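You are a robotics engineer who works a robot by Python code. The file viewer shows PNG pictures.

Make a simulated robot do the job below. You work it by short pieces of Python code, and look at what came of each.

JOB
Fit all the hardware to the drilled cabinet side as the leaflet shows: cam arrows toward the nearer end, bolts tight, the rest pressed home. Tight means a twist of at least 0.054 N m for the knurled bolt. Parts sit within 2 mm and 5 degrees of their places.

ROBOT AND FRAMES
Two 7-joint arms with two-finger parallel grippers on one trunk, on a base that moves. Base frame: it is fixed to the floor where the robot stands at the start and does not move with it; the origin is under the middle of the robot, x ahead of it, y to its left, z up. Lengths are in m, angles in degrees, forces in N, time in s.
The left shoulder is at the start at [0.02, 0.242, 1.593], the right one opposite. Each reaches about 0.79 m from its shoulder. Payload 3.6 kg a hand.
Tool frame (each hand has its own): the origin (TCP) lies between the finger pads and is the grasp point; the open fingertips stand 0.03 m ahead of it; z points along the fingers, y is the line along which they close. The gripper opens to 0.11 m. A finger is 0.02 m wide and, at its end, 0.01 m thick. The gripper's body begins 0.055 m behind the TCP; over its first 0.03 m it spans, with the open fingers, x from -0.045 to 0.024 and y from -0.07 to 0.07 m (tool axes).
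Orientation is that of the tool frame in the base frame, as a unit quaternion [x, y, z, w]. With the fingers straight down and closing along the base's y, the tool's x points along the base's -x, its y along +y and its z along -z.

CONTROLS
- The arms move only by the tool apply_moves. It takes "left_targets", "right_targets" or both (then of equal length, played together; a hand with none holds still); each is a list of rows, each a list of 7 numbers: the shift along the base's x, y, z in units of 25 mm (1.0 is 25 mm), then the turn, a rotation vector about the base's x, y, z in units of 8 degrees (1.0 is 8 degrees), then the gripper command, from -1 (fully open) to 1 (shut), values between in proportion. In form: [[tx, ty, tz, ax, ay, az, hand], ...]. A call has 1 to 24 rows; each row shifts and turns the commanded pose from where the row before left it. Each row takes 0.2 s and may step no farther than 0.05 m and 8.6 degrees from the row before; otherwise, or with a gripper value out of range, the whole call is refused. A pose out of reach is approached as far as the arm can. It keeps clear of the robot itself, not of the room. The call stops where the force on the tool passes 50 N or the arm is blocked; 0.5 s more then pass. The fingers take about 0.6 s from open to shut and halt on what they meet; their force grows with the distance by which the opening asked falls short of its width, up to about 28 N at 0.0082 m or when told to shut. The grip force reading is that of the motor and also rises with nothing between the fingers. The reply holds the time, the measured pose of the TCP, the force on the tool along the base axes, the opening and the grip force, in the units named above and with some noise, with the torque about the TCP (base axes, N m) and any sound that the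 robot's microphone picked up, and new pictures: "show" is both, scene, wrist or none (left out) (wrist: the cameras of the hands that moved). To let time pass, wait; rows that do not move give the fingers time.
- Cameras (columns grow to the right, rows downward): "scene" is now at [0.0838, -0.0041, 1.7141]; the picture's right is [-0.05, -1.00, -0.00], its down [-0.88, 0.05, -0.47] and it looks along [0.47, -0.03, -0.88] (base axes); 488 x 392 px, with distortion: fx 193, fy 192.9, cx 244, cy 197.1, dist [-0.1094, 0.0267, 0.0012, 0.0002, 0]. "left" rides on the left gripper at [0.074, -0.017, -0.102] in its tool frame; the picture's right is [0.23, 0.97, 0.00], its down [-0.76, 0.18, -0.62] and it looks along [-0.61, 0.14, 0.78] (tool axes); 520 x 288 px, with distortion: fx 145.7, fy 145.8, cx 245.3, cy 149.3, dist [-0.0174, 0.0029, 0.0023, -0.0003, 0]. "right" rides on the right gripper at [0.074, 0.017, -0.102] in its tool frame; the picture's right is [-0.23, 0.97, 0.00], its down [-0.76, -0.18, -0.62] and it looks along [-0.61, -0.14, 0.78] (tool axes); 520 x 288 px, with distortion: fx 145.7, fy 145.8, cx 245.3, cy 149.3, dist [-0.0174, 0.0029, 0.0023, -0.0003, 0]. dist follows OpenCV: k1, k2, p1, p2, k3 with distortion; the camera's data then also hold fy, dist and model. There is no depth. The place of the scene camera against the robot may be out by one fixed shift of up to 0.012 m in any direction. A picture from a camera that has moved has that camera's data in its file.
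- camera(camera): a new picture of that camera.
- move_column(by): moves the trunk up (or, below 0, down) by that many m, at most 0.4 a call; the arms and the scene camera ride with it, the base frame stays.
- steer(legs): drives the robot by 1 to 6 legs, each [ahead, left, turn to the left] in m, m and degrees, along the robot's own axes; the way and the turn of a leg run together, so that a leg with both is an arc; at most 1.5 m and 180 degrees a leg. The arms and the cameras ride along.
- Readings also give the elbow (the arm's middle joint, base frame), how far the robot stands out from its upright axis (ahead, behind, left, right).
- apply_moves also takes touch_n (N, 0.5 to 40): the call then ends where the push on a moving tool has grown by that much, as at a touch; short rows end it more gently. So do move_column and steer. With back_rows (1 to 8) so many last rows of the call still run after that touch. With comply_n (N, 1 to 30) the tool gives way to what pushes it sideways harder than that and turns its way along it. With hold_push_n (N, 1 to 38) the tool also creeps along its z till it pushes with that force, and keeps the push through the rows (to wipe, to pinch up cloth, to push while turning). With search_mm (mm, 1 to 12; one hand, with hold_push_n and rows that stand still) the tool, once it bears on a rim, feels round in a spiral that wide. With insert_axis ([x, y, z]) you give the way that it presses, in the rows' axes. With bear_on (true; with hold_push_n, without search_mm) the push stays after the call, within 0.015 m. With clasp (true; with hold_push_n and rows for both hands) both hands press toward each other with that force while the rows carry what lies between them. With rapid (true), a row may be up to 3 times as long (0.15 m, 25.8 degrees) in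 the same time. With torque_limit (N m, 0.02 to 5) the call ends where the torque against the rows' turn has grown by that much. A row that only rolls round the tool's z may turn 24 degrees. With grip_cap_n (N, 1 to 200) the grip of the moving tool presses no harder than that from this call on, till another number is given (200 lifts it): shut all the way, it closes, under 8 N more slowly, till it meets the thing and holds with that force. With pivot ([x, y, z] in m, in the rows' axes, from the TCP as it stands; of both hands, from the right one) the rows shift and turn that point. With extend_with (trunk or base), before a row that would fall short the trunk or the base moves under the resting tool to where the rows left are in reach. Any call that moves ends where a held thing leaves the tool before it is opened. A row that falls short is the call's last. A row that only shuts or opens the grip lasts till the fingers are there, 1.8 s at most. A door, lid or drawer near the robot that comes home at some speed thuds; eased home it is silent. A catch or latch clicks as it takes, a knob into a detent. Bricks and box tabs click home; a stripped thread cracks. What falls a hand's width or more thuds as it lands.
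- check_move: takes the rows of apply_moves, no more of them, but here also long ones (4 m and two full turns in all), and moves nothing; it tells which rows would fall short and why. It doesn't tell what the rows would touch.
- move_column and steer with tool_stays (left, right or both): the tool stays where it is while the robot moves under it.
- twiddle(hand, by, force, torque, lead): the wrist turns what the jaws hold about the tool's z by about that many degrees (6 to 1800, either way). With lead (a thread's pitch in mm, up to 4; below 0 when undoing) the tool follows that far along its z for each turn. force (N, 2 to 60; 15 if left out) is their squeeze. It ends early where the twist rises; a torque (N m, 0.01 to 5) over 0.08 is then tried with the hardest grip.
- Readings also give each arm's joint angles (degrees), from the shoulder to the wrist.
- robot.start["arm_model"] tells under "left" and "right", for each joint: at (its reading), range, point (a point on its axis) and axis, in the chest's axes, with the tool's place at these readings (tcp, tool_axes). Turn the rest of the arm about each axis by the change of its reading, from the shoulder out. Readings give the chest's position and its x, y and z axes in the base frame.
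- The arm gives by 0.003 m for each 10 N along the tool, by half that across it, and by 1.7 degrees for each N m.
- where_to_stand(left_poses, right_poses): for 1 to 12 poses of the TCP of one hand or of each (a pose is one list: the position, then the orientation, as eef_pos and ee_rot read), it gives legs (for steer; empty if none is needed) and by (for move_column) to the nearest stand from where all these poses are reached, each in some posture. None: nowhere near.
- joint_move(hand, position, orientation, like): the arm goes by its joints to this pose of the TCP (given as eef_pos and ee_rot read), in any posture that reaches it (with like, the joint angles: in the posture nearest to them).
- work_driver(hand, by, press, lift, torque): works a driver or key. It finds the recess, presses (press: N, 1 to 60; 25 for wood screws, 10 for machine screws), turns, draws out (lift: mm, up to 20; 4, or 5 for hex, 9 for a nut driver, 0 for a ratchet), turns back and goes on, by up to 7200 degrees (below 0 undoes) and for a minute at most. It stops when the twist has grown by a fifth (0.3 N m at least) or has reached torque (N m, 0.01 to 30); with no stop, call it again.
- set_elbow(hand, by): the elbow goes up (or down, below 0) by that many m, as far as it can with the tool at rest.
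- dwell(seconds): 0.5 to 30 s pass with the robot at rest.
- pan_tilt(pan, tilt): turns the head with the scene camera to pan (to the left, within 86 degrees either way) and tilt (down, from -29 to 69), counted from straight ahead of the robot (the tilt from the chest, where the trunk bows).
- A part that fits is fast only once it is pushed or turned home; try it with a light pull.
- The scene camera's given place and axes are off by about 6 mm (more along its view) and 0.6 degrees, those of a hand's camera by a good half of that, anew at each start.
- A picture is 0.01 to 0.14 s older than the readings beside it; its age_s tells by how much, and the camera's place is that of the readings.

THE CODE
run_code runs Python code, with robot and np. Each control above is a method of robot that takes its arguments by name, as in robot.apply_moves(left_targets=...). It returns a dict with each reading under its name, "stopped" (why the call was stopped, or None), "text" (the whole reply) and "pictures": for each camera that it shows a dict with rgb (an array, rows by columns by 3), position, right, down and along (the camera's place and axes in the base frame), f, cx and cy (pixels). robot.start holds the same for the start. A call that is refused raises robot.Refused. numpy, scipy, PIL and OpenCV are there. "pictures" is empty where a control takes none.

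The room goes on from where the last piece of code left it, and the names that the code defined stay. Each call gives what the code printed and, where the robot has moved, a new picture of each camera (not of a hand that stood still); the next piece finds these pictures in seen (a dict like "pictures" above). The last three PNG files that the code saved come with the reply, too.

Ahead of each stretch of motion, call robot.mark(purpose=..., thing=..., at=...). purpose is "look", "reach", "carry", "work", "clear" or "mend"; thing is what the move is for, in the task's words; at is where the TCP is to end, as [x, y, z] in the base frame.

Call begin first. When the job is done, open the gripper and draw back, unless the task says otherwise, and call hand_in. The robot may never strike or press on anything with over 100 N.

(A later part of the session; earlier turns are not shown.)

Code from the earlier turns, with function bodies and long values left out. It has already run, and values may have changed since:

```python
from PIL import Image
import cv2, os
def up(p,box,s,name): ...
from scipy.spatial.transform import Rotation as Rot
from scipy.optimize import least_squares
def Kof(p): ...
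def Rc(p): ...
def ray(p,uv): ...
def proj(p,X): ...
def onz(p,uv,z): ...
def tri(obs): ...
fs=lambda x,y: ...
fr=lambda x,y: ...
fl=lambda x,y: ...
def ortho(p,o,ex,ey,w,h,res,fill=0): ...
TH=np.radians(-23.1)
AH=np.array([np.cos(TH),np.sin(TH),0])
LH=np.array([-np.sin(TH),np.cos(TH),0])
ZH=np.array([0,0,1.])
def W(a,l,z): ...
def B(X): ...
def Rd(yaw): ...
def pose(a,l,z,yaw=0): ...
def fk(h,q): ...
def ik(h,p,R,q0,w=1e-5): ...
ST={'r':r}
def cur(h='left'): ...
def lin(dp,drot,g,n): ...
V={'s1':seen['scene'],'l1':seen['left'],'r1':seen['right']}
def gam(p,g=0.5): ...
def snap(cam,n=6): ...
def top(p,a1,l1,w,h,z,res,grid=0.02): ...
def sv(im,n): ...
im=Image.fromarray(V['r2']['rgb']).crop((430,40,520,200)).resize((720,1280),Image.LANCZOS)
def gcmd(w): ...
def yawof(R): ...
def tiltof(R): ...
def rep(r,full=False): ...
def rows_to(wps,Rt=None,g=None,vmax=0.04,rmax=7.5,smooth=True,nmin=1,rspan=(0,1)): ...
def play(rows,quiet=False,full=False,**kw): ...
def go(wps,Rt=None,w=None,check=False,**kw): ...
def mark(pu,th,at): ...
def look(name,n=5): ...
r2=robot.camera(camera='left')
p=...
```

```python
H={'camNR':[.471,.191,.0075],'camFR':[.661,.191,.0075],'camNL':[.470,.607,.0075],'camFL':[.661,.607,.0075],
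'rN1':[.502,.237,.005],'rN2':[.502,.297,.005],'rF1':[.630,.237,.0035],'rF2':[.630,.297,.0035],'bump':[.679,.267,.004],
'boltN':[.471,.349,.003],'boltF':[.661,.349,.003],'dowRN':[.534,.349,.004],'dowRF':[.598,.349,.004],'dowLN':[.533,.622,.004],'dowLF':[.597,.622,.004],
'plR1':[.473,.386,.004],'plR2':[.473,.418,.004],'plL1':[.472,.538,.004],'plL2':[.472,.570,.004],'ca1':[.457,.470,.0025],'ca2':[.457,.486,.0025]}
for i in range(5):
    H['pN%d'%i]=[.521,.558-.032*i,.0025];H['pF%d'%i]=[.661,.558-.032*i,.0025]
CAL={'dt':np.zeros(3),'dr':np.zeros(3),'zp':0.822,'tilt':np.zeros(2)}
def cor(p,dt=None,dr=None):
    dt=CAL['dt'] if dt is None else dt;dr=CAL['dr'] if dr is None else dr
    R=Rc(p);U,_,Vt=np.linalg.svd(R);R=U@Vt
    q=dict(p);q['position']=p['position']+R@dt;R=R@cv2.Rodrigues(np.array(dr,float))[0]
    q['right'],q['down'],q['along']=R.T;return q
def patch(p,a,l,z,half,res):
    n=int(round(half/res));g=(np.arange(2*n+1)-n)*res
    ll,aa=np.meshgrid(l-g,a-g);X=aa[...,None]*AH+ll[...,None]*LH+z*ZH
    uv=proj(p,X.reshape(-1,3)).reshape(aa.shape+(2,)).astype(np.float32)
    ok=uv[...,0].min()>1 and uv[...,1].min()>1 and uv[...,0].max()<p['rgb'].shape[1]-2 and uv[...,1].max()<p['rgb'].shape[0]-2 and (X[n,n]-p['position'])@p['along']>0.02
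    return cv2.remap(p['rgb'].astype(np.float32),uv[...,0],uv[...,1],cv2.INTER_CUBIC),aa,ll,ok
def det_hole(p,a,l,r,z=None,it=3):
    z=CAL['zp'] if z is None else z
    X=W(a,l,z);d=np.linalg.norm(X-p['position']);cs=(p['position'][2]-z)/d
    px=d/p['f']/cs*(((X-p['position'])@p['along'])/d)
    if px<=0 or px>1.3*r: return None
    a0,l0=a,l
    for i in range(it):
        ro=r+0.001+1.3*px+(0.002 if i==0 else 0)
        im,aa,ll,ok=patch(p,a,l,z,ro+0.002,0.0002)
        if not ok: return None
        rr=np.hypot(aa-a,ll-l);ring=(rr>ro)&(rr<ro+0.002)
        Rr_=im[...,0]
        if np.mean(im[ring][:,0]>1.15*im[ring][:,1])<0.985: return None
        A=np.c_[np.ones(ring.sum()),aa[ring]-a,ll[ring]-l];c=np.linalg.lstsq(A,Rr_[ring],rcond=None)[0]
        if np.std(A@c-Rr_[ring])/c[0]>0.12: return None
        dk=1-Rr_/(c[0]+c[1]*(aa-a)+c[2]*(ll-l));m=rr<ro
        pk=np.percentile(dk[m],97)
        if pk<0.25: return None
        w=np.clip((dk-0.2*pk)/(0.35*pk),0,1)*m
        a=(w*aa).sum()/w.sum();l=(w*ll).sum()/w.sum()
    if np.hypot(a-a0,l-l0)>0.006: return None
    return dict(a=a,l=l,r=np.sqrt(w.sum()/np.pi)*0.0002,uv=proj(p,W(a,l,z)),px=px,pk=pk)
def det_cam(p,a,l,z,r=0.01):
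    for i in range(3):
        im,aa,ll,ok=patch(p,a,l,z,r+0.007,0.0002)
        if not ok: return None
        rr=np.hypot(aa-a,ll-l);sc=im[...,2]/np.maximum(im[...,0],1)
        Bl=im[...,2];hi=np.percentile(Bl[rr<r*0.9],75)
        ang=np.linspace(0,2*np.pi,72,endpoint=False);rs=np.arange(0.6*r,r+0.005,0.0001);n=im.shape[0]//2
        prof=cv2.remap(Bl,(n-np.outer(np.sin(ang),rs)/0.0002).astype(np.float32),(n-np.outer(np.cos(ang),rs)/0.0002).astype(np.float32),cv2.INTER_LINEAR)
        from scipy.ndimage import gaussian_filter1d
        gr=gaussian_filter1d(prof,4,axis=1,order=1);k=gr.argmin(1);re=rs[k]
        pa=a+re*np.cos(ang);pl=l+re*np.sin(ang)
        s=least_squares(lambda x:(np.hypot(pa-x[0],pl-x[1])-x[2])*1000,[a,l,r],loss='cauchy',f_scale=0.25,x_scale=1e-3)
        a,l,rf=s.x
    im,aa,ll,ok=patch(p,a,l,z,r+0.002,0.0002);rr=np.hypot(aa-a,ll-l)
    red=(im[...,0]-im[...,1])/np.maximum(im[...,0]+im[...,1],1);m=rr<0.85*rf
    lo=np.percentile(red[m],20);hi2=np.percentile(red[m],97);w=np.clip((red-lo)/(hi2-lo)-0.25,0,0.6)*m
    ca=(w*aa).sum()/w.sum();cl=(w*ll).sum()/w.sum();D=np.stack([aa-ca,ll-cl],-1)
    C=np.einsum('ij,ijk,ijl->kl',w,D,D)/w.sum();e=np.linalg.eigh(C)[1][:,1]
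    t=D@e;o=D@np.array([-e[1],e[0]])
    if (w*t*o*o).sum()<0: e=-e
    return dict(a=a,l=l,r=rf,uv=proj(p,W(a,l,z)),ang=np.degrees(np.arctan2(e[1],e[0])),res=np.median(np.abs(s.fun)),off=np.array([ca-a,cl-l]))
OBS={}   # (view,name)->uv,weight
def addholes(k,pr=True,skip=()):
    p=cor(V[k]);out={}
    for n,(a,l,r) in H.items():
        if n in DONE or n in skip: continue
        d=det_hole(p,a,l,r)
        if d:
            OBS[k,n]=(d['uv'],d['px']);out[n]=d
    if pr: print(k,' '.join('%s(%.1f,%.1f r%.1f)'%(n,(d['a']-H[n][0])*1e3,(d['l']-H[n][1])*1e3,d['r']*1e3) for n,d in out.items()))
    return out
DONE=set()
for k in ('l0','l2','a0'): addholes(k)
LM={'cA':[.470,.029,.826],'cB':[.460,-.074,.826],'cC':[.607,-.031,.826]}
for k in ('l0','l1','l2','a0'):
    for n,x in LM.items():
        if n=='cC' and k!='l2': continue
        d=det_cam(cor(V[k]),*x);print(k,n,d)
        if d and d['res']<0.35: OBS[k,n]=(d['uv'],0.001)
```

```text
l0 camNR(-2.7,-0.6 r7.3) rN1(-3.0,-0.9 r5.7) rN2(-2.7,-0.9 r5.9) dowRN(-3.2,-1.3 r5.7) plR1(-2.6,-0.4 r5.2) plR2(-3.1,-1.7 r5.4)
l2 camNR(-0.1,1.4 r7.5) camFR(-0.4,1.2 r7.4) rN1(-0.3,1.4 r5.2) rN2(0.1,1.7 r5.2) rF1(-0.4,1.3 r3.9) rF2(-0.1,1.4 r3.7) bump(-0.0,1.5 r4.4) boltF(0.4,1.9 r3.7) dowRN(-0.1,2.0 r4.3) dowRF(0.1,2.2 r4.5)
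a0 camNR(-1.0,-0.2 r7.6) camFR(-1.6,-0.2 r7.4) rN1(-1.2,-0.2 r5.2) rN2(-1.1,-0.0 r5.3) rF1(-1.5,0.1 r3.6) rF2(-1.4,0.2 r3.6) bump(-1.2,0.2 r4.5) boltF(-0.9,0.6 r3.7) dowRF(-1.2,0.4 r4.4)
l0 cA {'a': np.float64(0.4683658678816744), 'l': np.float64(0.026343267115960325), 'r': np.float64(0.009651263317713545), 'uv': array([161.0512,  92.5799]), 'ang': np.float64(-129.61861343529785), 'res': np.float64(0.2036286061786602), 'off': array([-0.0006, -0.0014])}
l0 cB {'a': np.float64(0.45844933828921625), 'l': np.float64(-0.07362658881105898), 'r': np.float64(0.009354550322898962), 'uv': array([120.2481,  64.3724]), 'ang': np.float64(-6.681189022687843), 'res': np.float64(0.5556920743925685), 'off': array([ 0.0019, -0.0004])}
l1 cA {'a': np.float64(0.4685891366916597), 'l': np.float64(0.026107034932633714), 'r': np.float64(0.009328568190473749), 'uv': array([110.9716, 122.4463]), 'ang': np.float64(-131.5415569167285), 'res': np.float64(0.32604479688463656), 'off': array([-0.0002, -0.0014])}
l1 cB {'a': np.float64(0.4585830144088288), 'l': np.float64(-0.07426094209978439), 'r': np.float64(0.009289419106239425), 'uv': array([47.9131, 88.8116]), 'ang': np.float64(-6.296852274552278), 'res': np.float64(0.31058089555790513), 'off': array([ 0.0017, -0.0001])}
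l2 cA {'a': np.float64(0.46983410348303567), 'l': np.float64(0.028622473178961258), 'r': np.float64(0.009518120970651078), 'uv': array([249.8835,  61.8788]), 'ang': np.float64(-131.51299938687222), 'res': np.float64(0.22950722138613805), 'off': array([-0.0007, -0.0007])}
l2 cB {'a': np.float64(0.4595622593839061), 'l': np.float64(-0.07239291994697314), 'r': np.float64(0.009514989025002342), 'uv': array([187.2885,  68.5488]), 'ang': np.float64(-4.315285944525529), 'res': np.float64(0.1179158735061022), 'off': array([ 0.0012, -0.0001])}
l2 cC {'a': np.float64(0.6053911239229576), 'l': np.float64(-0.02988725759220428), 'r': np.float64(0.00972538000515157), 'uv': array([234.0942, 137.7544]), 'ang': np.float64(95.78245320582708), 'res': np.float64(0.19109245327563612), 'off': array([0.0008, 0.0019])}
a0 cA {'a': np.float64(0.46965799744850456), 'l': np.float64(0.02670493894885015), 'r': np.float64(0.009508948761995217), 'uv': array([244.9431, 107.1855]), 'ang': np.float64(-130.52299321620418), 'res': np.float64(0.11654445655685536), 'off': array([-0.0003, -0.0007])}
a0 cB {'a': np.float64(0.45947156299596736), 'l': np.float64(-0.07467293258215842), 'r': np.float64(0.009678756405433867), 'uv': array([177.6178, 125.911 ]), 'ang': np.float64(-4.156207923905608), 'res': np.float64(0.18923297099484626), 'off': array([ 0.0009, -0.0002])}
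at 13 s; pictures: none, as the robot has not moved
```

```python
VP={}
def ba(pr=True,sp=0.0003,sr=0.07,extra=None):
    views=sorted({k for k,n in OBS});names=sorted({n for k,n in OBS})
    hn=[n for n in names if n in H];ln=[n for n in names if n not in H]
    x0=np.r_[CAL['dt'],CAL['dr'],CAL['zp'],np.array([H[n][:2] for n in hn]).ravel(),np.array([LM[n] for n in ln]).ravel(),np.array([VP.get(k,np.zeros(6)) for k in views]).ravel()]
    i1=7+2*len(hn);i2=i1+3*len(ln)
    by={k:[n for kk,n in OBS if kk==k] for k in views}
    UV={k:np.array([OBS[k,n][0] for n in by[k]]) for k in views}
    SG={k:np.array([0.13+ (0.25 if OBS[k,n][1]>0.0025 else 0.0) for n in by[k]])[:,None] for k in views}
    def f(x,det=False):
        pos={n:W(x[7+2*i],x[8+2*i],x[6]) for i,n in enumerate(hn)};pos.update({n:W(*x[i1+3*i:i1+3*i+3]) for i,n in enumerate(ln)})
        res=[x[:3]/0.003,x[3:6]/np.radians(0.35)];dd={}
        for j,k in enumerate(views):
            v=x[i2+6*j:i2+6*j+6];q=cor(V[k],x[:3],x[3:6]);q['position']=q['position']+v[:3]
            q['right'],q['down'],q['along']=(cv2.Rodrigues(v[3:])[0]@Rc(q)).T
            e=proj(q,np.array([pos[n] for n in by[k]]))-UV[k];dd[k]=e
            e=(e/SG[k]).ravel();e=np.sign(e)*np.sqrt(2*4*(np.sqrt(1+e*e/4)-1))
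            old=k in('l0','l1')
            res+=[e,v[:3]/(np.array([.003,.003,.0005]) if old else sp),v[3:]/np.radians(np.array([sr,sr,0.3]) if old else sr)]
        for n in ln: res.append((np.array(x[i1+3*ln.index(n):][:3])-LM0.get(n,LM[n]))/0.01)
        if extra: res.append(np.array(extra(x,pos)))
        return dd if det else np.concatenate(res)
    from scipy.sparse import lil_matrix
    s=least_squares(f,x0,x_scale=1e-3,max_nfev=15);x=s.x
    sd=np.sqrt(np.diag(np.linalg.pinv(s.jac.T@s.jac)))
    CAL['dt'],CAL['dr'],CAL['zp']=x[:3].copy(),x[3:6].copy(),x[6]
    for i,n in enumerate(hn): H[n][:2]=list(x[7+2*i:9+2*i])
    for i,n in enumerate(ln): LM[n]=list(x[i1+3*i:i1+3*i+3])
    for j,k in enumerate(views): VP[k]=x[i2+6*j:i2+6*j+6]
    if pr:
        print('cost',round(2*s.cost,1),'n',len(s.fun)-len(x),'dt',x[:3]*1e3,'+-',sd[:3]*1e3,'dr',np.degrees(x[3:6]),'+-',np.degrees(sd[3:6]),'zp %.1f +- %.1f'%(x[6]*1e3,sd[6]*1e3))
        dd=f(x,True)
        for k in views[-12:]: print(k,len(dd[k]),'rms %.2f'%np.sqrt((dd[k]**2).mean()),(VP[k][:3]*1e3).round(2),np.degrees(VP[k][3:]).round(2))
        print({n:tuple((np.array(H[n][:2])*1e3).round(1).tolist()) for n in hn});print({n:(np.array(LM[n])*1e3).round(1).tolist() for n in ln})
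LM0={k:np.array(v) for k,v in LM.items()}
ba()
def draw(p,pts,box,s,lines=(),name=None,g=1.0):
    im=cv2.resize((255*(p['rgb'][box[1]:box[3],box[0]:box[2]]/255.)**g).astype(np.uint8),None,fx=s,fy=s,interpolation=cv2.INTER_CUBIC)
    cv=lambda X:tuple(np.round((proj(p,X)-box[:2]+0.5)*s-0.5).astype(int).tolist())
    for X in pts: cv2.circle(im,cv(X),2,(0,255,255),-1)
    for Ln in lines:
        for A,C in zip(Ln[:-1],Ln[1:]): cv2.line(im,cv(A),cv(C),(255,0,255),1,cv2.LINE_AA)
    if name: sv(im,name)
    return im
def toolpts(p,pts):
    r=p['r'];return np.array(r['left_eef_pos'])+Rot.from_quat(r['left_ee_rot']).apply(pts)
p=cor(V['a0']);w=0.0183
ln=[toolpts(p,[[0.01,s*w,-.03],[0.01,s*w,.03],[-.01,s*w,.03],[-.01,s*w,-.03]]) for s in (1,-1)]
draw(p,toolpts(p,[[0,0,0],[0,0,.03]]),(190,90,310,190),10,ln,'a.png',g=0.55)
p=cor(V['l2']);w=0.055
ln=[toolpts(p,[[0.01,s*w,-.03],[0.01,s*w,.03],[-.01,s*w,.03],[-.01,s*w,-.03]]) for s in (1,-1)]
draw(p,toolpts(p,[[0,0,0],[0,0,.03]]),(130,90,360,200),6,ln,'b.png',g=0.55);
```

```text
cost 7.2 n 41 dt [ 0.612  -1.1223 -0.55  ] +- [1.7865 2.2023 2.4273] dr [ 0.0411  0.0227 -0.4538] +- [0.1902 0.2262 0.2238] zp 821.1 +- 3.1
a0 11 rms 0.04 [ 0.18  0.1  -0.  ] [ 0.02 -0.03 -0.02]
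l0 7 rms 0.02 [ 0.67  1.36 -0.03] [ 0.01 -0.    0.02]
l1 2 rms 0.02 [0.62 0.83 0.09] [-0.01 -0.01 -0.03]
l2 13 rms 0.05 [-0.19 -0.13 -0.02] [-0.03  0.04  0.04]
{'boltF': (656.1, 350.2), 'bump': (674.5, 268.6), 'camFR': (657.0, 192.6), 'camNR': (468.0, 191.7), 'dowRF': (593.2, 350.0), 'dowRN': (529.4, 349.6), 'plR1': (468.3, 386.9), 'plR2': (467.6, 417.6), 'rF1': (625.7, 238.4), 'rF2': (625.3, 298.2), 'rN1': (498.4, 237.8), 'rN2': (498.1, 297.6)}
{'cA': [467.7, 28.1, 828.2], 'cB': [458.3, -72.0, 828.6], 'cC': [604.9, -29.7, 824.4]}
at 13 s; pictures: a.png, b.png
```

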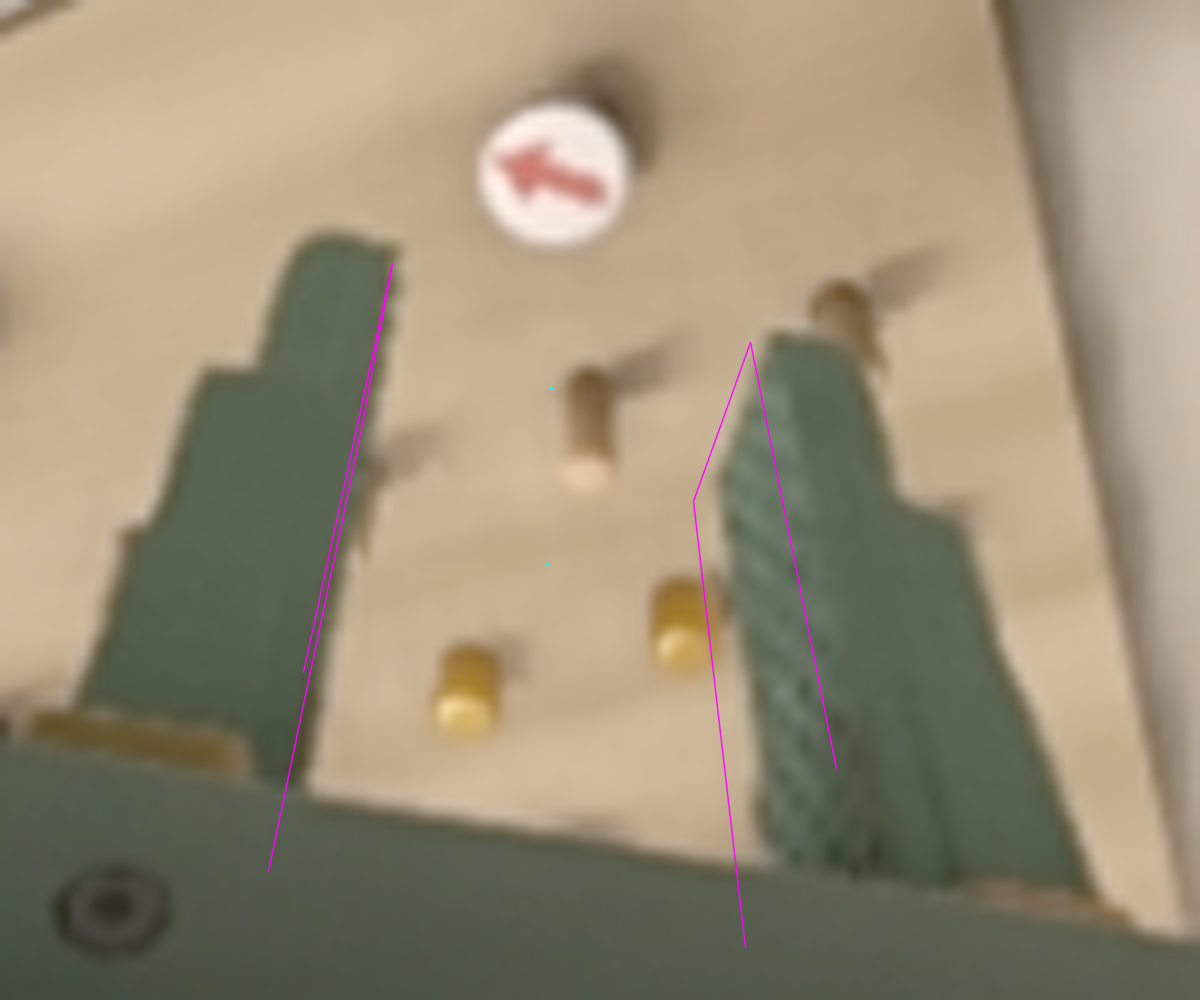

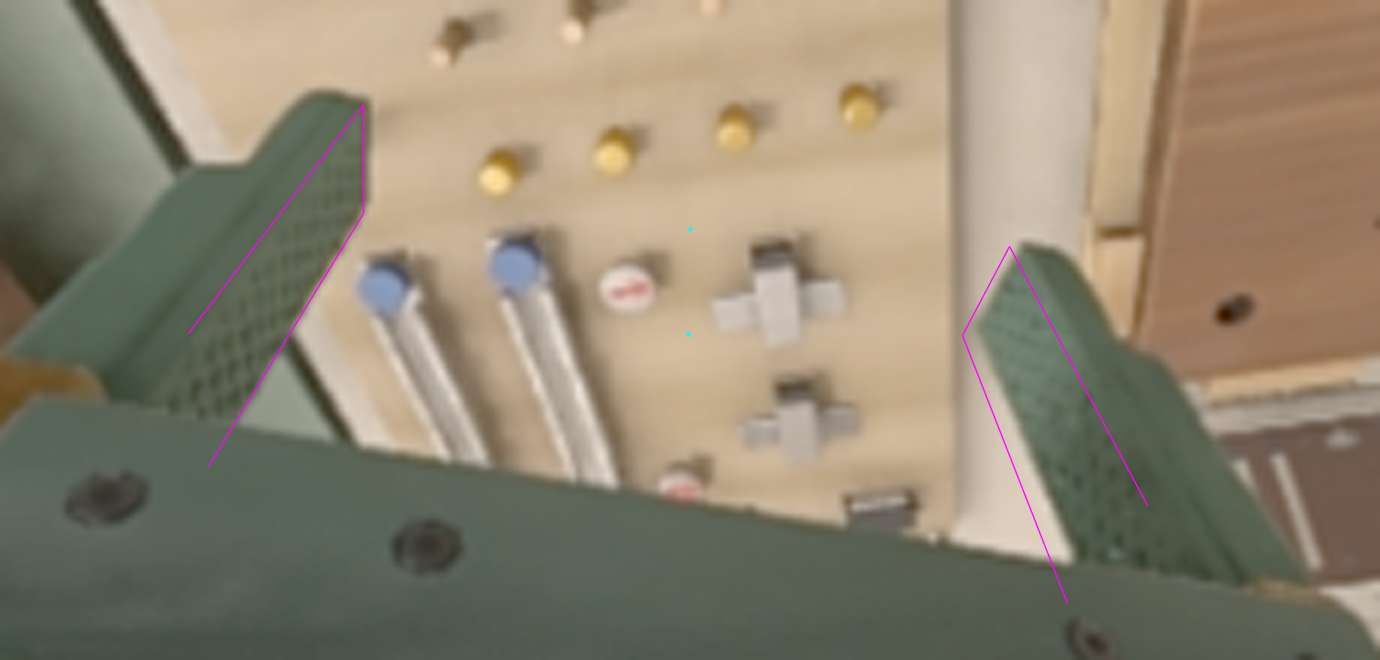

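```python
TC=np.array([0.0737,-0.017,-0.1017]);RCT=np.array([[0.2277,0.9737,0],[-0.7617,0.1781,-0.6230],[-0.6066,0.1419,0.7822]]).T
U,_,Vt=np.linalg.svd(RCT);RCT=U@Vt
def toolcam(p):
    q=dict(p);q['position']=TC.copy();q['right'],q['down'],q['along']=RCT.T;return cor(q)
f0=lambda x,y:(190+(x+.5)/10-.5,90+(y+.5)/10-.5);f2=lambda x,y:(130+(x+.5)/6-.5,90+(y+.5)/6-.5)
tc=toolcam(V['a0']);print(tc['position'])
for z in (0.026,0.028,0.03,0.032):
    print(z,[(onz(tc,uv,z)[:2]*1e3).round(1) for uv in (f0(401,247),f0(767,331),f2(367,98),f2(1021,243),f0(722,478),f2(367,212),f2(980,322))])
```

```text
[ 0.075  -0.0167 -0.1014]
0.026 [array([ 13.8, -17.7]), array([13.5, 18.6]), array([ 13.6, -53.5]), array([13.7, 54.2]), array([-4. , 19.5]), array([ -6.4, -53.3]), array([-3.2, 54.5])]
0.028 [array([ 12.8, -17.7]), array([12.6, 19.1]), array([ 12.6, -54.1]), array([12.7, 55.3]), array([-5.2, 20. ]), array([ -7.7, -53.9]), array([-4.5, 55.7])]
0.03 [array([ 11.9, -17.7]), array([11.6, 19.7]), array([ 11.7, -54.6]), array([11.8, 56.4]), array([-6.4, 20.6]), array([ -9. , -54.4]), array([-5.7, 56.8])]
0.032 [array([ 10.9, -17.7]), array([10.7, 20.2]), array([ 10.7, -55.2]), array([10.8, 57.5]), array([-7.7, 21.2]), array([-10.2, -55. ]), array([-6.9, 57.9])]
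at 13 s; pictures: none, as the robot has not moved
```

```python
FO=[(f0(401,247),-0.0183),(f0(767,331),0.0183),(f2(367,98),-0.055),(f2(1021,243),0.055)]
ZT=[]
def extra(x,pos):
    q=dict(V['a0']);q['position']=TC.copy();q['right'],q['down'],q['along']=RCT.T;q=cor(q,x[:3],x[3:6])
    P_=np.array([onz(q,uv,0.0297) for uv,y in FO]);y=np.array([y for uv,y in FO]);e=P_[:,1]-y
    out=[(P_[:,0].mean()-0.0097)/0.0008,e.mean()/0.0003,((e[3]-e[2])-(e[1]-e[0]))/0.0005,(e[2]+e[3]-e[0]-e[1])/0.0006,(P_[3,0]-P_[2,0])/0.0004]
    for z in ZT: out.append((x[6]-z)/0.0005)
    return out
ba(extra=extra)
for k in ('l2','a0'):
    for n in ('cA','cB'): d=det_cam(cor(V[k]),*LM[n]);print(k,n,round(d['r']*1e3,2),round(d['ang'],1))
# side views of the cams
ims=[]
for k,n in (('l1','cB'),('l1','cA'),('a0','cB'),('l2','cB'),('r1','cA'),('l2','cC')):
    p=V[k] if k[0]=='r' else cor(V[k]);u,v=proj(p,W(*LM[n])).round().astype(int)
    ims.append(draw(p,[],(u-16,v-16,u+16,v+16),12,g=0.55))
sv(np.vstack([np.hstack(ims[:3]),np.hstack(ims[3:])]),'a.png')
```

```text
cost 8.9 n 46 dt [-0.4931  0.277   0.4197] +- [0.5616 0.7763 0.9741] dr [ 0.1147 -0.0377 -0.4272] +- [0.1734 0.1818 0.1354] zp 821.1 +- 1.7
a0 11 rms 0.05 [ 0.27  0.15 -0.  ] [ 0.02 -0.04 -0.02]
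l0 7 rms 0.02 [-0.18  0.84 -0.03] [ 0.01  0.   -0.02]
l1 2 rms 0.02 [-0.25  0.23  0.04] [-0.   -0.   -0.08]
l2 13 rms 0.06 [-0.27 -0.16 -0.  ] [-0.03  0.05  0.04]
{'boltF': (657.0, 347.9), 'bump': (675.3, 266.4), 'camFR': (657.8, 190.6), 'camNR': (469.1, 190.1), 'dowRF': (594.3, 347.9), 'dowRN': (530.6, 347.6), 'plR1': (469.7, 385.0), 'plR2': (469.0, 415.6), 'rF1': (626.6, 236.4), 'rF2': (626.3, 296.1), 'rN1': (499.6, 236.0), 'rN2': (499.3, 295.8)}
{'cA': [468.7, 26.5, 828.2], 'cB': [459.2, -73.6, 828.6], 'cC': [605.4, -31.2, 825.0]}
l2 cA 9.43 -131.2
l2 cB 9.45 -3.9
a0 cA 9.38 -130.1
a0 cB 9.59 -3.7
at 13 s; pictures: a.png
```

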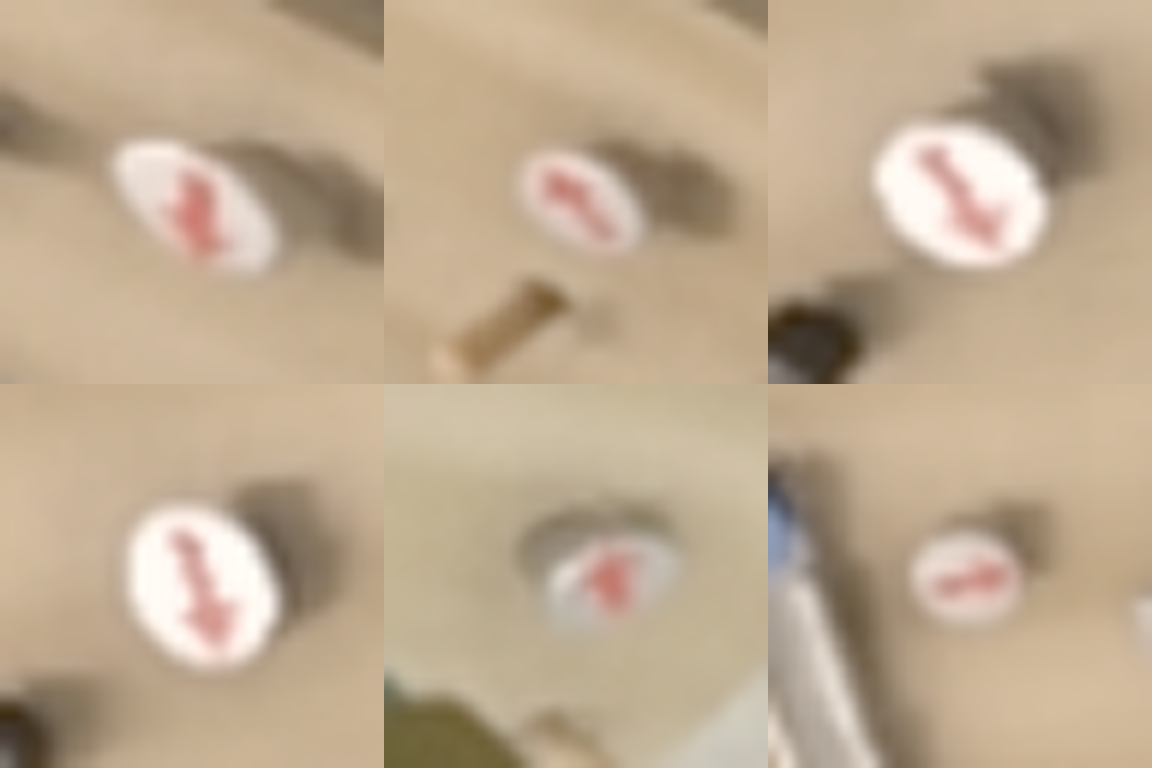

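```python
def campose(p):
    R=Rc(p);U,_,Vt=np.linalg.svd(R);R=U@Vt;Rt=R@RCT.T
    return p['position']-Rt@TC,Rot.from_matrix(Rt)
def look(name,n=5,pr=True):
    p=snap('left',n);p['r']=ST['r'];V[name]=p
    t,R=campose(p);r=ST['r']
    if pr: print(name,'campose',(B(t)*1e3).round(1),'yaw %.2f'%yawof(R),'tilt',tiltof(R).round(2))
    return p
def cur(h='left'):
    r=ST['r'];t=np.array(r['left_eef_pos']);R=Rot.from_quat(r['left_ee_rot'])
    t2,R2=campose(robot.camera(camera='left')['pictures']['left'])
    ST.setdefault('dif',[]).append(np.r_[R.inv().apply(t-t2)*1e3,np.degrees((R.inv()*R2).as_rotvec())])
    return (t+t2)/2,Rot.from_quat([R.as_quat(),R2.as_quat()]).mean()
g=(0.4687,0.0265,0.8532)
mark('reach','cam',g)
r=go([g],-35,w=0.030,nmin=4,full=True)
p=look('a1');print(ST['dif'])
d=det_cam(cor(p),*LM['cA']);print(d)
draw(cor(p),toolpts(p,[[0,0,.025]]),(190,80,310,180),10,[],'a.png',g=0.6);
```

```text
t 14.2 pos [468.   28.6 854.1] yaw -34.9 tilt [-0.2   0.25] F [0.  0.4 0.9] T [ 0.    0.   -0.02] w 30.4 gf 0.0 stop None
   >> left joints allow a turn about the tool's z of: [300.0, -60.0]
   q [61.5, 27.8, -108.9, 113.4, 74.6, -87.7, 111.5] elbow [0.587 0.272 1.145] chest [0.2034 0.0464 1.3055] [0.1917, -0.02, -47.3]
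a1 campose [467.9  28.9 854.4] yaw -35.00 tilt [-0.1   0.14]
[array([ 0.2545, -0.0645, -0.5017,  0.0622, -0.0801, -0.0138])]
{'a': np.float64(0.4690995748658185), 'l': np.float64(0.026957251096973275), 'r': np.float64(0.009486108637039099), 'uv': array([244.4243, 130.6108]), 'ang': np.float64(-130.84920626527364), 'res': np.float64(0.08740287975189057), 'off': array([-0.0005, -0.0008])}
at 14 s; pictures: scene, left, a.png
```

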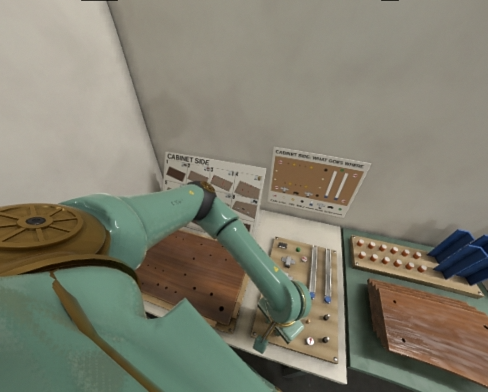

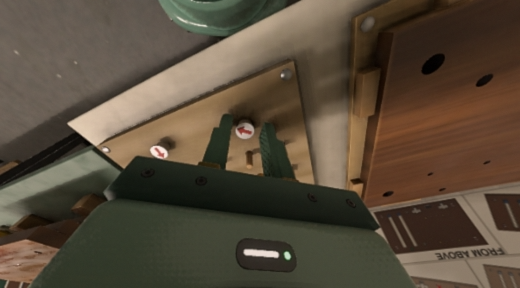

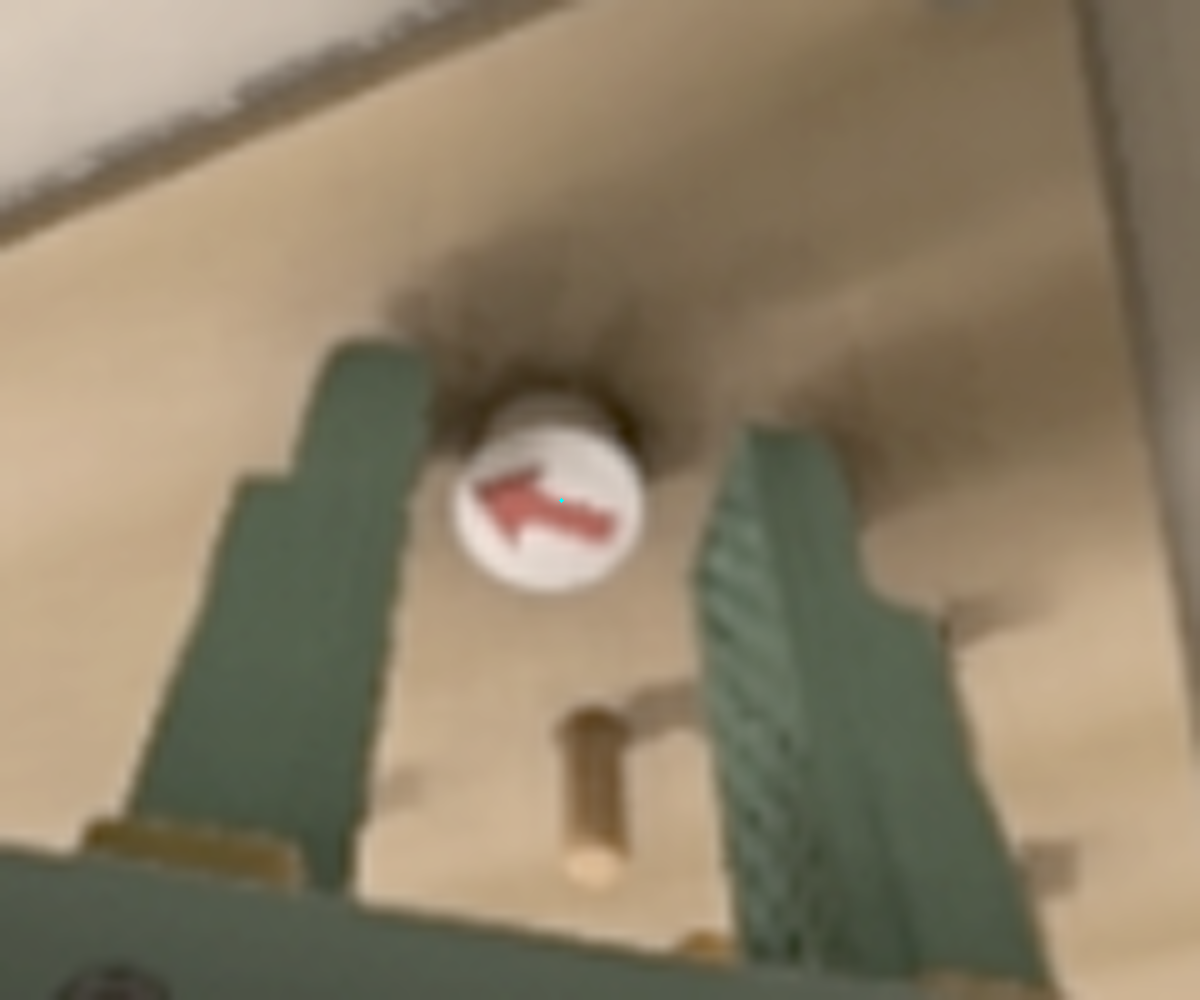

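```python
addholes('a1');OBS['a1','cA']=(d['uv'],.001);d2=det_cam(cor(p),*LM['cB']);OBS['a1','cB']=(d2['uv'],.001);print(d2)
ba(extra=extra)
def circ(a,l,z,r,n=40): t=np.linspace(0,2*np.pi,n);return np.array([W(a+r*np.cos(x),l+r*np.sin(x),z) for x in t])
def vcor(k):
    q=cor(V[k]);v=VP.get(k,np.zeros(6));q['position']=q['position']+v[:3]
    q['right'],q['down'],q['along']=(cv2.Rodrigues(v[3:])[0]@Rc(q)).T;return q
ims=[];im2=[]
for k,n in (('a1','cA'),('a1','cB'),('l1','cB')):
    q=vcor(k);a,l,z=LM[n];u,v=proj(q,W(a,l,z)).round().astype(int)
    ims.append(draw(q,[],(u-20,v-20,u+20,v+20),11,[circ(a,l,z,.0095),circ(a,l,z-.006,.0095),circ(a,l,z-.014,.0075)],g=0.5))
    im2.append(draw(q,[],(u-20,v-20,u+20,v+20),11,g=0.5))
sv(np.vstack([np.hstack(ims),np.hstack(im2)]),'a.png')
```

```text
a1 camNR(0.5,2.1 r7.6) camFR(2.2,1.9 r7.5) rN1(0.9,2.5 r5.2) rF1(2.0,2.3 r3.7) rF2(1.9,2.8 r3.6) bump(2.4,2.4 r4.5)
{'a': np.float64(0.45904326540186163), 'l': np.float64(-0.07423261635029046), 'r': np.float64(0.009515574580680412), 'uv': array([158.6508, 151.9336]), 'ang': np.float64(-5.8649942363199195), 'res': np.float64(0.1390770085188016), 'off': array([ 0.0013, -0.0001])}
cost 20.1 n 62 dt [-0.828   0.5933  0.6196] +- [0.5108 0.7049 0.9629] dr [ 0.2308  0.0737 -0.3824] +- [0.1287 0.1635 0.1316] zp 823.6 +- 1.3
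a0 11 rms 0.06 [0.24 0.31 0.39] [ 0.05 -0.05 -0.04]
a1 8 rms 0.06 [ 0.05 -0.31 -0.35] [-0.04 -0.    0.04]
l0 7 rms 0.05 [ 1.11  0.14 -0.04] [ 0.01 -0.   -0.09]
l1 2 rms 0.05 [ 1.41 -0.88  0.18] [-0.01 -0.02 -0.18]
l2 13 rms 0.07 [-0.32  0.01 -0.1 ] [0.01 0.07 0.03]
{'boltF': (654.9, 346.1), 'bump': (672.7, 264.8), 'camFR': (655.2, 189.7), 'camNR': (468.4, 189.3), 'dowRF': (592.7, 346.2), 'dowRN': (529.5, 345.9), 'plR1': (469.0, 383.1), 'plR2': (468.3, 413.4), 'rF1': (624.5, 235.2), 'rF2': (624.2, 294.4), 'rN1': (498.6, 234.9), 'rN2': (498.4, 294.4)}
{'cA': [468.2, 27.0, 829.9], 'cB': [458.6, -72.4, 830.1], 'cC': [604.9, -30.7, 824.6]}
at 14 s; pictures: a.png
```

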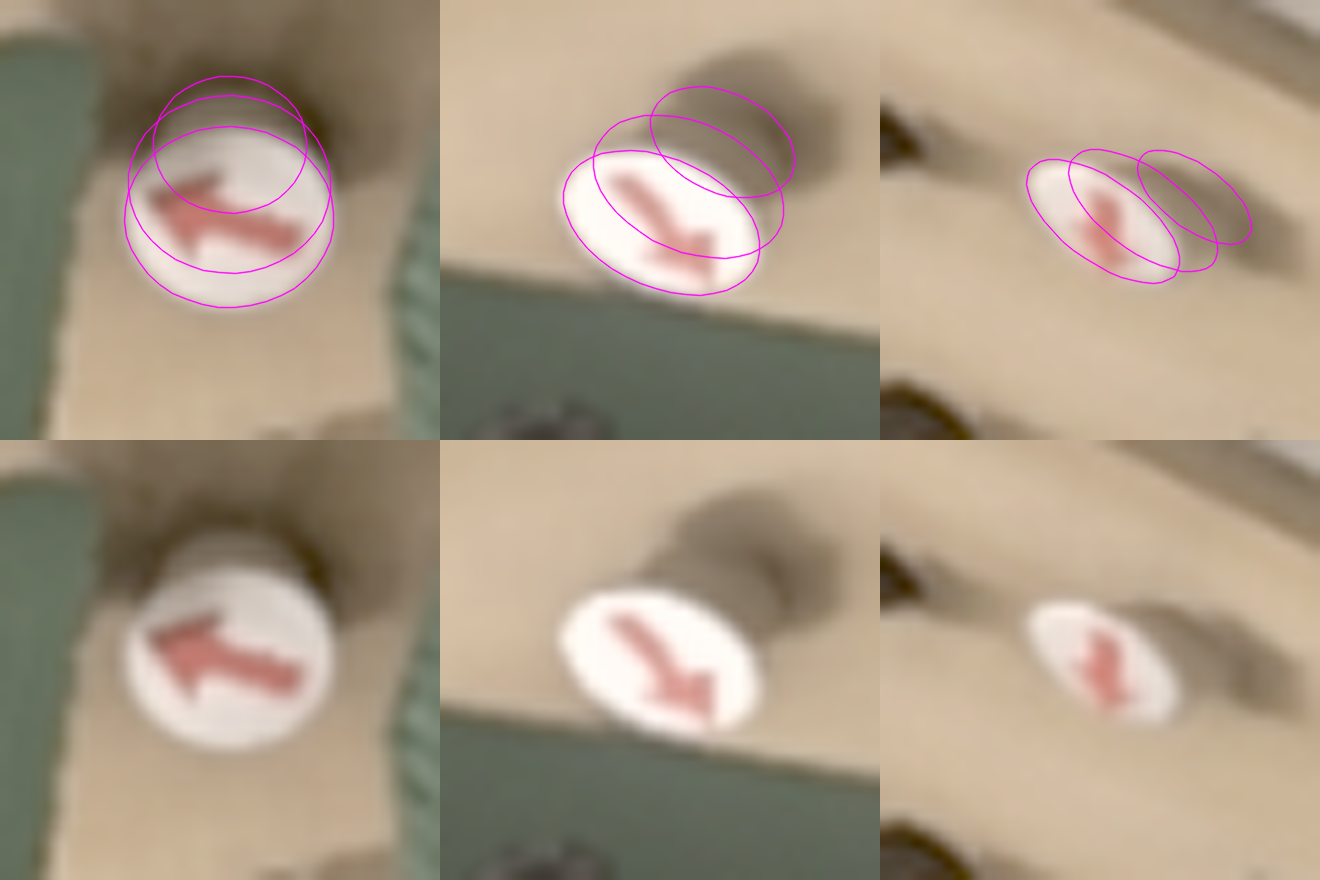

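```python
t0,_=cur();print(B(t0)*1e3)
tcam=toolcam(V['a1'])
def intool(k,X):   # world point (consistent with view k) in the tool frame
    q=vcor(k);tcm=toolcam(q);return tcm['position']+Rc(tcm)@(Rc(q).T@(X-q['position']))
e=intool('a1',W(*LM['cA']));print('cam top in tool',e*1e3)
dl=Rd(-35).apply([e[0],e[1],e[2]-0.0255]);print(B(dl)*1e3)
rows=[list(dl/0.025)+[0,0,0,gcmd(0.024)],[0]*6+[gcmd(0.024)],[0]*6+[1]]
r=play(rows)
p=look('a2')
def held_cam(p,z=0.0255):
    # disc in the tool frame: pretend tool = bench with z flipped
    tcm=toolcam(p);M=Rd(0).as_matrix();q=dict(tcm);q['position']=M@tcm['position'];q['right'],q['down'],q['along']=(M@Rc(tcm)).T
    for i in range(3):
        d=det_cam(q,0,0,-z);dist=q['position'][2]+z;z=dist*0.0095/d['r']-q['position'][2]
    d=det_cam(q,0,0,-z);d['z']=z;return d
print(held_cam(p))
draw(cor(p),toolpts(p,[[0,0,.0255]]),(200,90,300,170),10,[],'a.png',g=0.6);
```

```text
[467.9422  28.7519 854.2535]
cam top in tool [-1.0226 -1.3058 24.162 ]
[ 0.0887 -1.6562  1.338 ]
t 15.2 pos [467.9  25.6 855.7] yaw -35.0 tilt [-0.02 -0.23] F [-0.3  0.1  0.3] T [0.04 0.01 0.  ] w 17.5 gf 27.6 stop None
   >> left_mean force: [0.1, 0.22, 0.24] | left joints allow a turn about the tool's z of: [300.0, -60.0]
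a2 campose [468.7  26.1 854.6] yaw -34.91 tilt [-0.06 -0.27]
{'a': np.float64(0.0008172763055018658), 'l': np.float64(0.0007081382828836661), 'r': np.float64(0.009502939525799265), 'uv': array([246.3261, 128.7351]), 'ang': np.float64(-96.47861168109499), 'res': np.float64(0.10142309516749), 'off': array([-0.    , -0.0012]), 'z': np.float64(0.028227291301574933)}
at 15 s; pictures: scene, left, a.png
```

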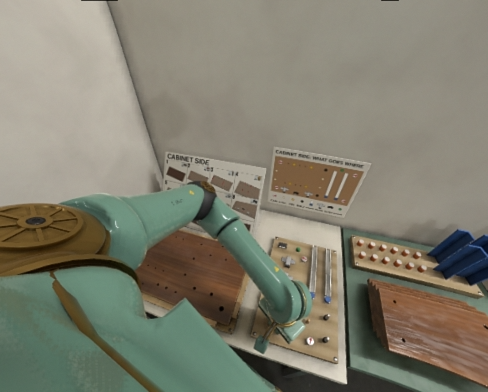

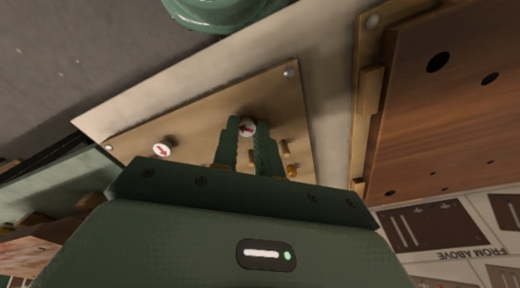

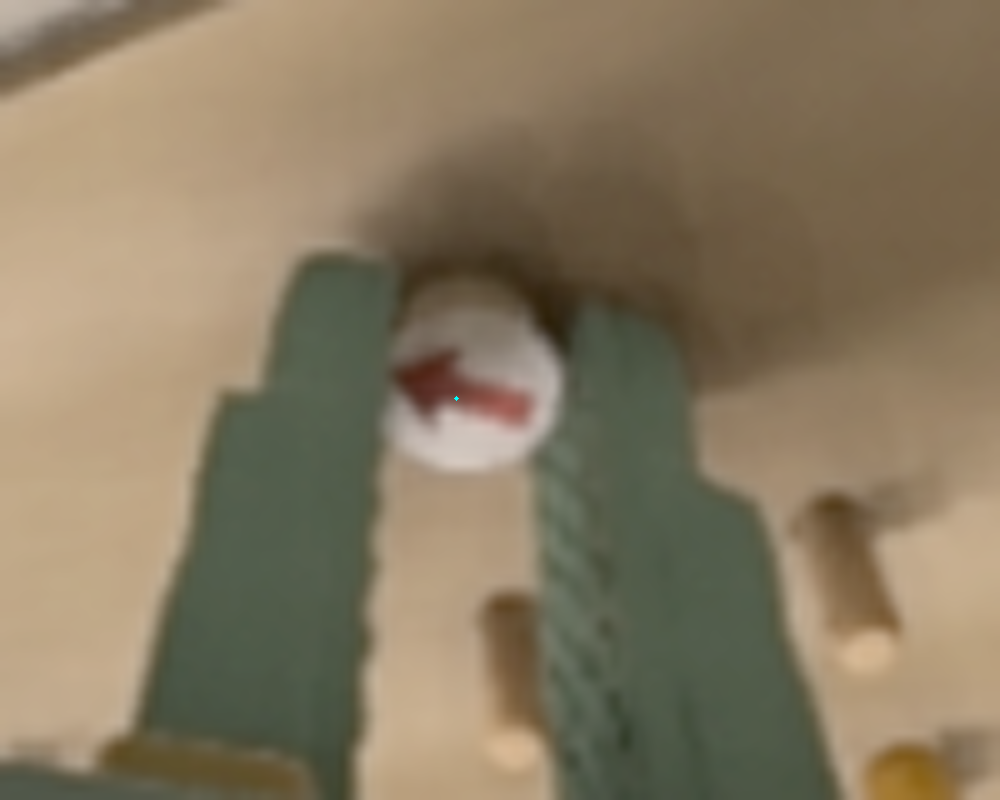

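```python
def held_cam(p,z=0.0255,fit=False):
    tcm=toolcam(p);M=Rd(0).as_matrix();q=dict(tcm);q['position']=M@tcm['position'];q['right'],q['down'],q['along']=(M@Rc(tcm)).T
    d=det_cam(q,0,0,-z);print('held cam fwd %.2f left %.2f r %.2f ang %.1f res %.2f'%(d['a']*1e3,d['l']*1e3,d['r']*1e3,d['ang'],d['res']));return d
held_cam(V['a2'])
a,l,_=H['camNR']
mark('carry','cam',(a,l,0.872))
r=go([(0.4683,0.0265,0.90),(a,l,0.90),(a,l,0.874)],6.0,check=True,full=True,rspan=(0.15,0.9))
p=look('a3');held_cam(p)
addholes('a3',skip=('camNR',))
draw(cor(p),[W(a,l,CAL['zp'])],(200,80,300,160),10,[],'a.png',g=0.6);
```

```text
held cam fwd -0.73 left 0.32 r 9.30 ang -96.5 res 0.11
t 17.3 pos [467.5 188.3 874.2] yaw 5.7 tilt [-0.03  0.11] F [-0.1  0.4 -0.1] T [-0.02 -0.01 -0.01] w 17.5 gf 27.4 stop None
   >> left joints allow a turn about the tool's z of: [330.0, -30.0]
   q [55.2, 60.0, -109.8, 133.6, 60.2, -82.9, 141.2] elbow [0.549 0.439 1.185] chest [0.2034 0.0465 1.3055] [0.1917, -0.02, -47.3]
a3 campose [468.6 188.5 871.5] yaw 5.69 tilt [0.1  0.09]
held cam fwd -0.96 left -0.10 r 9.84 ang -94.7 res 1.27
a3 rN2(-0.7,-1.6 r5.1) plR1(0.3,-4.0 r4.2) plR2(0.6,-3.6 r4.2)
at 17 s; pictures: scene, left, a.png
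```

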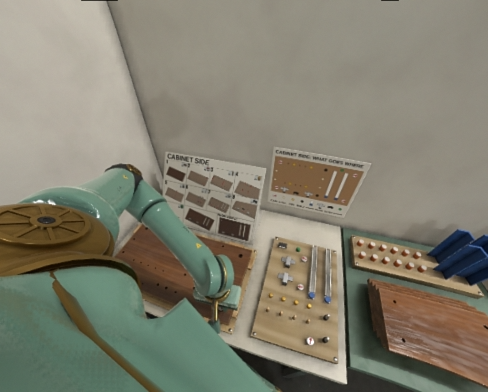

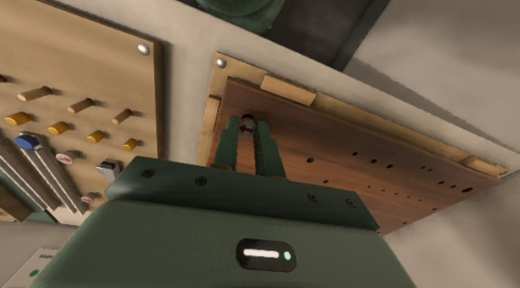

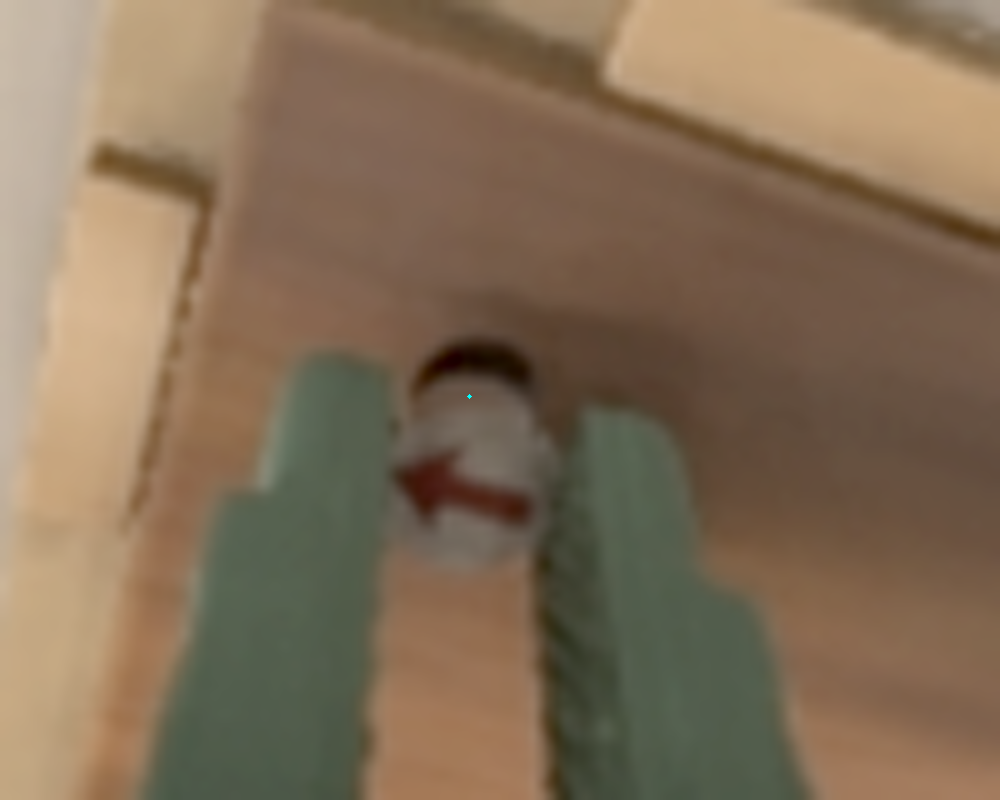

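```python
for i in range(4):
    r=robot.dwell(seconds=0.5);ST['r']=r;rep(r)
    p=look('tmp',3)
    d=det_hole(cor(p),*H['rN2']);print(d['uv'])
print(OBS['a3','rN2'])
```

```text
t 17.8 pos [467.  189.6 873.6] yaw 5.7 tilt [-0.06  0.22] F [-0.   0.9 -0.2] T [-0.02 -0.01 -0.03] w 17.5 gf 28.0 stop None
   >> left_mean force: [-0.31, 0.02, -0.28]
tmp campose [468.3 188.1 872.3] yaw 5.85 tilt [0.06 0.2 ]
[309.6564 159.6588]
t 18.3 pos [466.9 189.5 873.6] yaw 5.7 tilt [-0.06  0.22] F [0.1 0.8 0.4] T [ 0.04 -0.03  0.  ] w 17.5 gf 28.2 stop None
   >> left_mean force: [0.01, -0.11, 0.19]
tmp campose [468.4 187.9 872.2] yaw 5.83 tilt [0.05 0.19]
[309.7201 159.7054]
t 18.8 pos [466.9 189.4 873.6] yaw 5.7 tilt [-0.06  0.22] F [ 0.5 -0.1 -0.1] T [-0.01 -0.02  0.01] w 17.5 gf 28.1 stop None
   >> left_mean force: [-0.15, 0.29, -0.16]
tmp campose [468.3 187.9 872.2] yaw 5.83 tilt [0.05 0.19]
[309.7475 159.6974]
t 19.3 pos [466.9 189.4 873.6] yaw 5.7 tilt [-0.06  0.22] F [ 0.2  0.1 -0.4] T [-0.01 -0.    0.  ] w 17.5 gf 28.1 stop None
   >> left_mean force: [-0.05, 0.07, 0.15]
tmp campose [468.4 187.9 872.2] yaw 5.83 tilt [0.05 0.19]
[309.732  159.7069]
(array([309.6935, 159.8212]), np.float64(0.002072922576187606))
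at 19 s; pictures: scene
```

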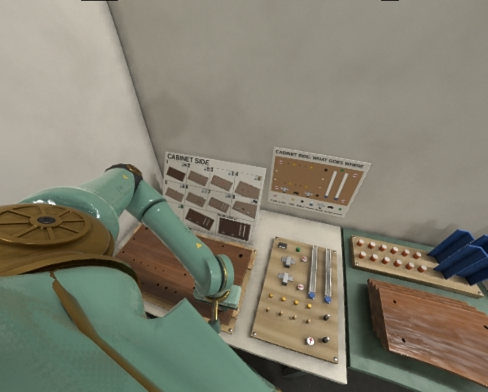

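```python
def setavg(p):
    if p.get('avg') or 'r' not in p: return
    r=p['r'];t=np.array(r['left_eef_pos']);R=Rot.from_quat(r['left_ee_rot']);t2,R2=campose(p)
    t=(t+t2)/2;R=Rot.from_quat([R.as_quat(),R2.as_quat()]).mean().as_matrix()
    p['position']=t+R@TC;p['right'],p['down'],p['along']=(R@RCT).T;p['avg']=True
V['l0']['r']=robot.start
def look(name,n=5,pr=False):
    p=snap('left',n);p['r']=ST['r'];V[name]=p;setavg(p);p['cmd']=ST.get('cmd',np.zeros(3)).copy()
    return p
for k in list(OBS):
    if k[0]=='a3': del OBS[k]
p=look('a3')
for k in ('l0','l2','a0','a1','a2'): setavg(V[k])
addholes('a2');d2=det_cam(cor(V['a2']),*LM['cB']);OBS['a2','cB']=(d2['uv'],.001)
addholes('a3',skip=('camNR',))
ba(extra=extra,sp=0.0005,sr=0.06)
sv(top(vcor('a3'),0.70,0.66,0.54,0.29,CAL['zp'],0.0004),'a.png')
```

```text
a2 camNR(-0.2,0.1 r7.5) camFR(-0.7,-0.1 r7.4) rF1(-0.5,-0.4 r3.5) rF2(-0.3,-0.2 r3.4) bump(-0.6,-0.3 r4.4)
a3 rN2(-1.0,0.0 r5.1) boltN(-4.2,-3.5 r3.3) plR1(-0.4,-1.2 r4.2) plR2(-0.1,-0.3 r4.2)
cost 13.1 n 80 dt [-1.0111  0.3205  0.5401] +- [0.492  0.6989 0.9019] dr [ 0.1073  0.1209 -0.4096] +- [0.131  0.1525 0.1175] zp 823.1 +- 1.3
a0 11 rms 0.04 [0.26 0.44 0.2 ] [ 0.02 -0.01 -0.03]
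a1 8 rms 0.05 [ 0.03 -0.23 -0.45] [-0.01  0.01  0.02]
a2 6 rms 0.05 [ 0.08 -0.09 -0.16] [-0.01 -0.01  0.03]
a3 4 rms 0.04 [ 0.18 -0.17  0.15] [-0.   -0.01 -0.01]
l0 7 rms 0.07 [ 0.38  0.03 -0.09] [ 0.    0.   -0.08]
l1 2 rms 0.05 [ 0.65 -0.74  0.21] [-0.01 -0.01 -0.19]
l2 13 rms 0.06 [-0.56  0.07  0.13] [0.02 0.02 0.01]
{'boltF': (655.5, 347.6), 'boltN': (467.5, 346.5), 'bump': (673.5, 266.0), 'camFR': (656.0, 190.5), 'camNR': (468.3, 189.6), 'dowRF': (593.0, 347.4), 'dowRN': (529.5, 346.9), 'plR1': (469.3, 383.3), 'plR2': (468.8, 414.6), 'rF1': (625.0, 236.0), 'rF2': (624.8, 295.6), 'rN1': (498.6, 235.5), 'rN2': (498.3, 295.2)}
{'cA': [468.1, 26.9, 829.7], 'cB': [458.7, -72.7, 829.6], 'cC': [605.1, -30.7, 824.7]}
at 19 s; pictures: a.png
```

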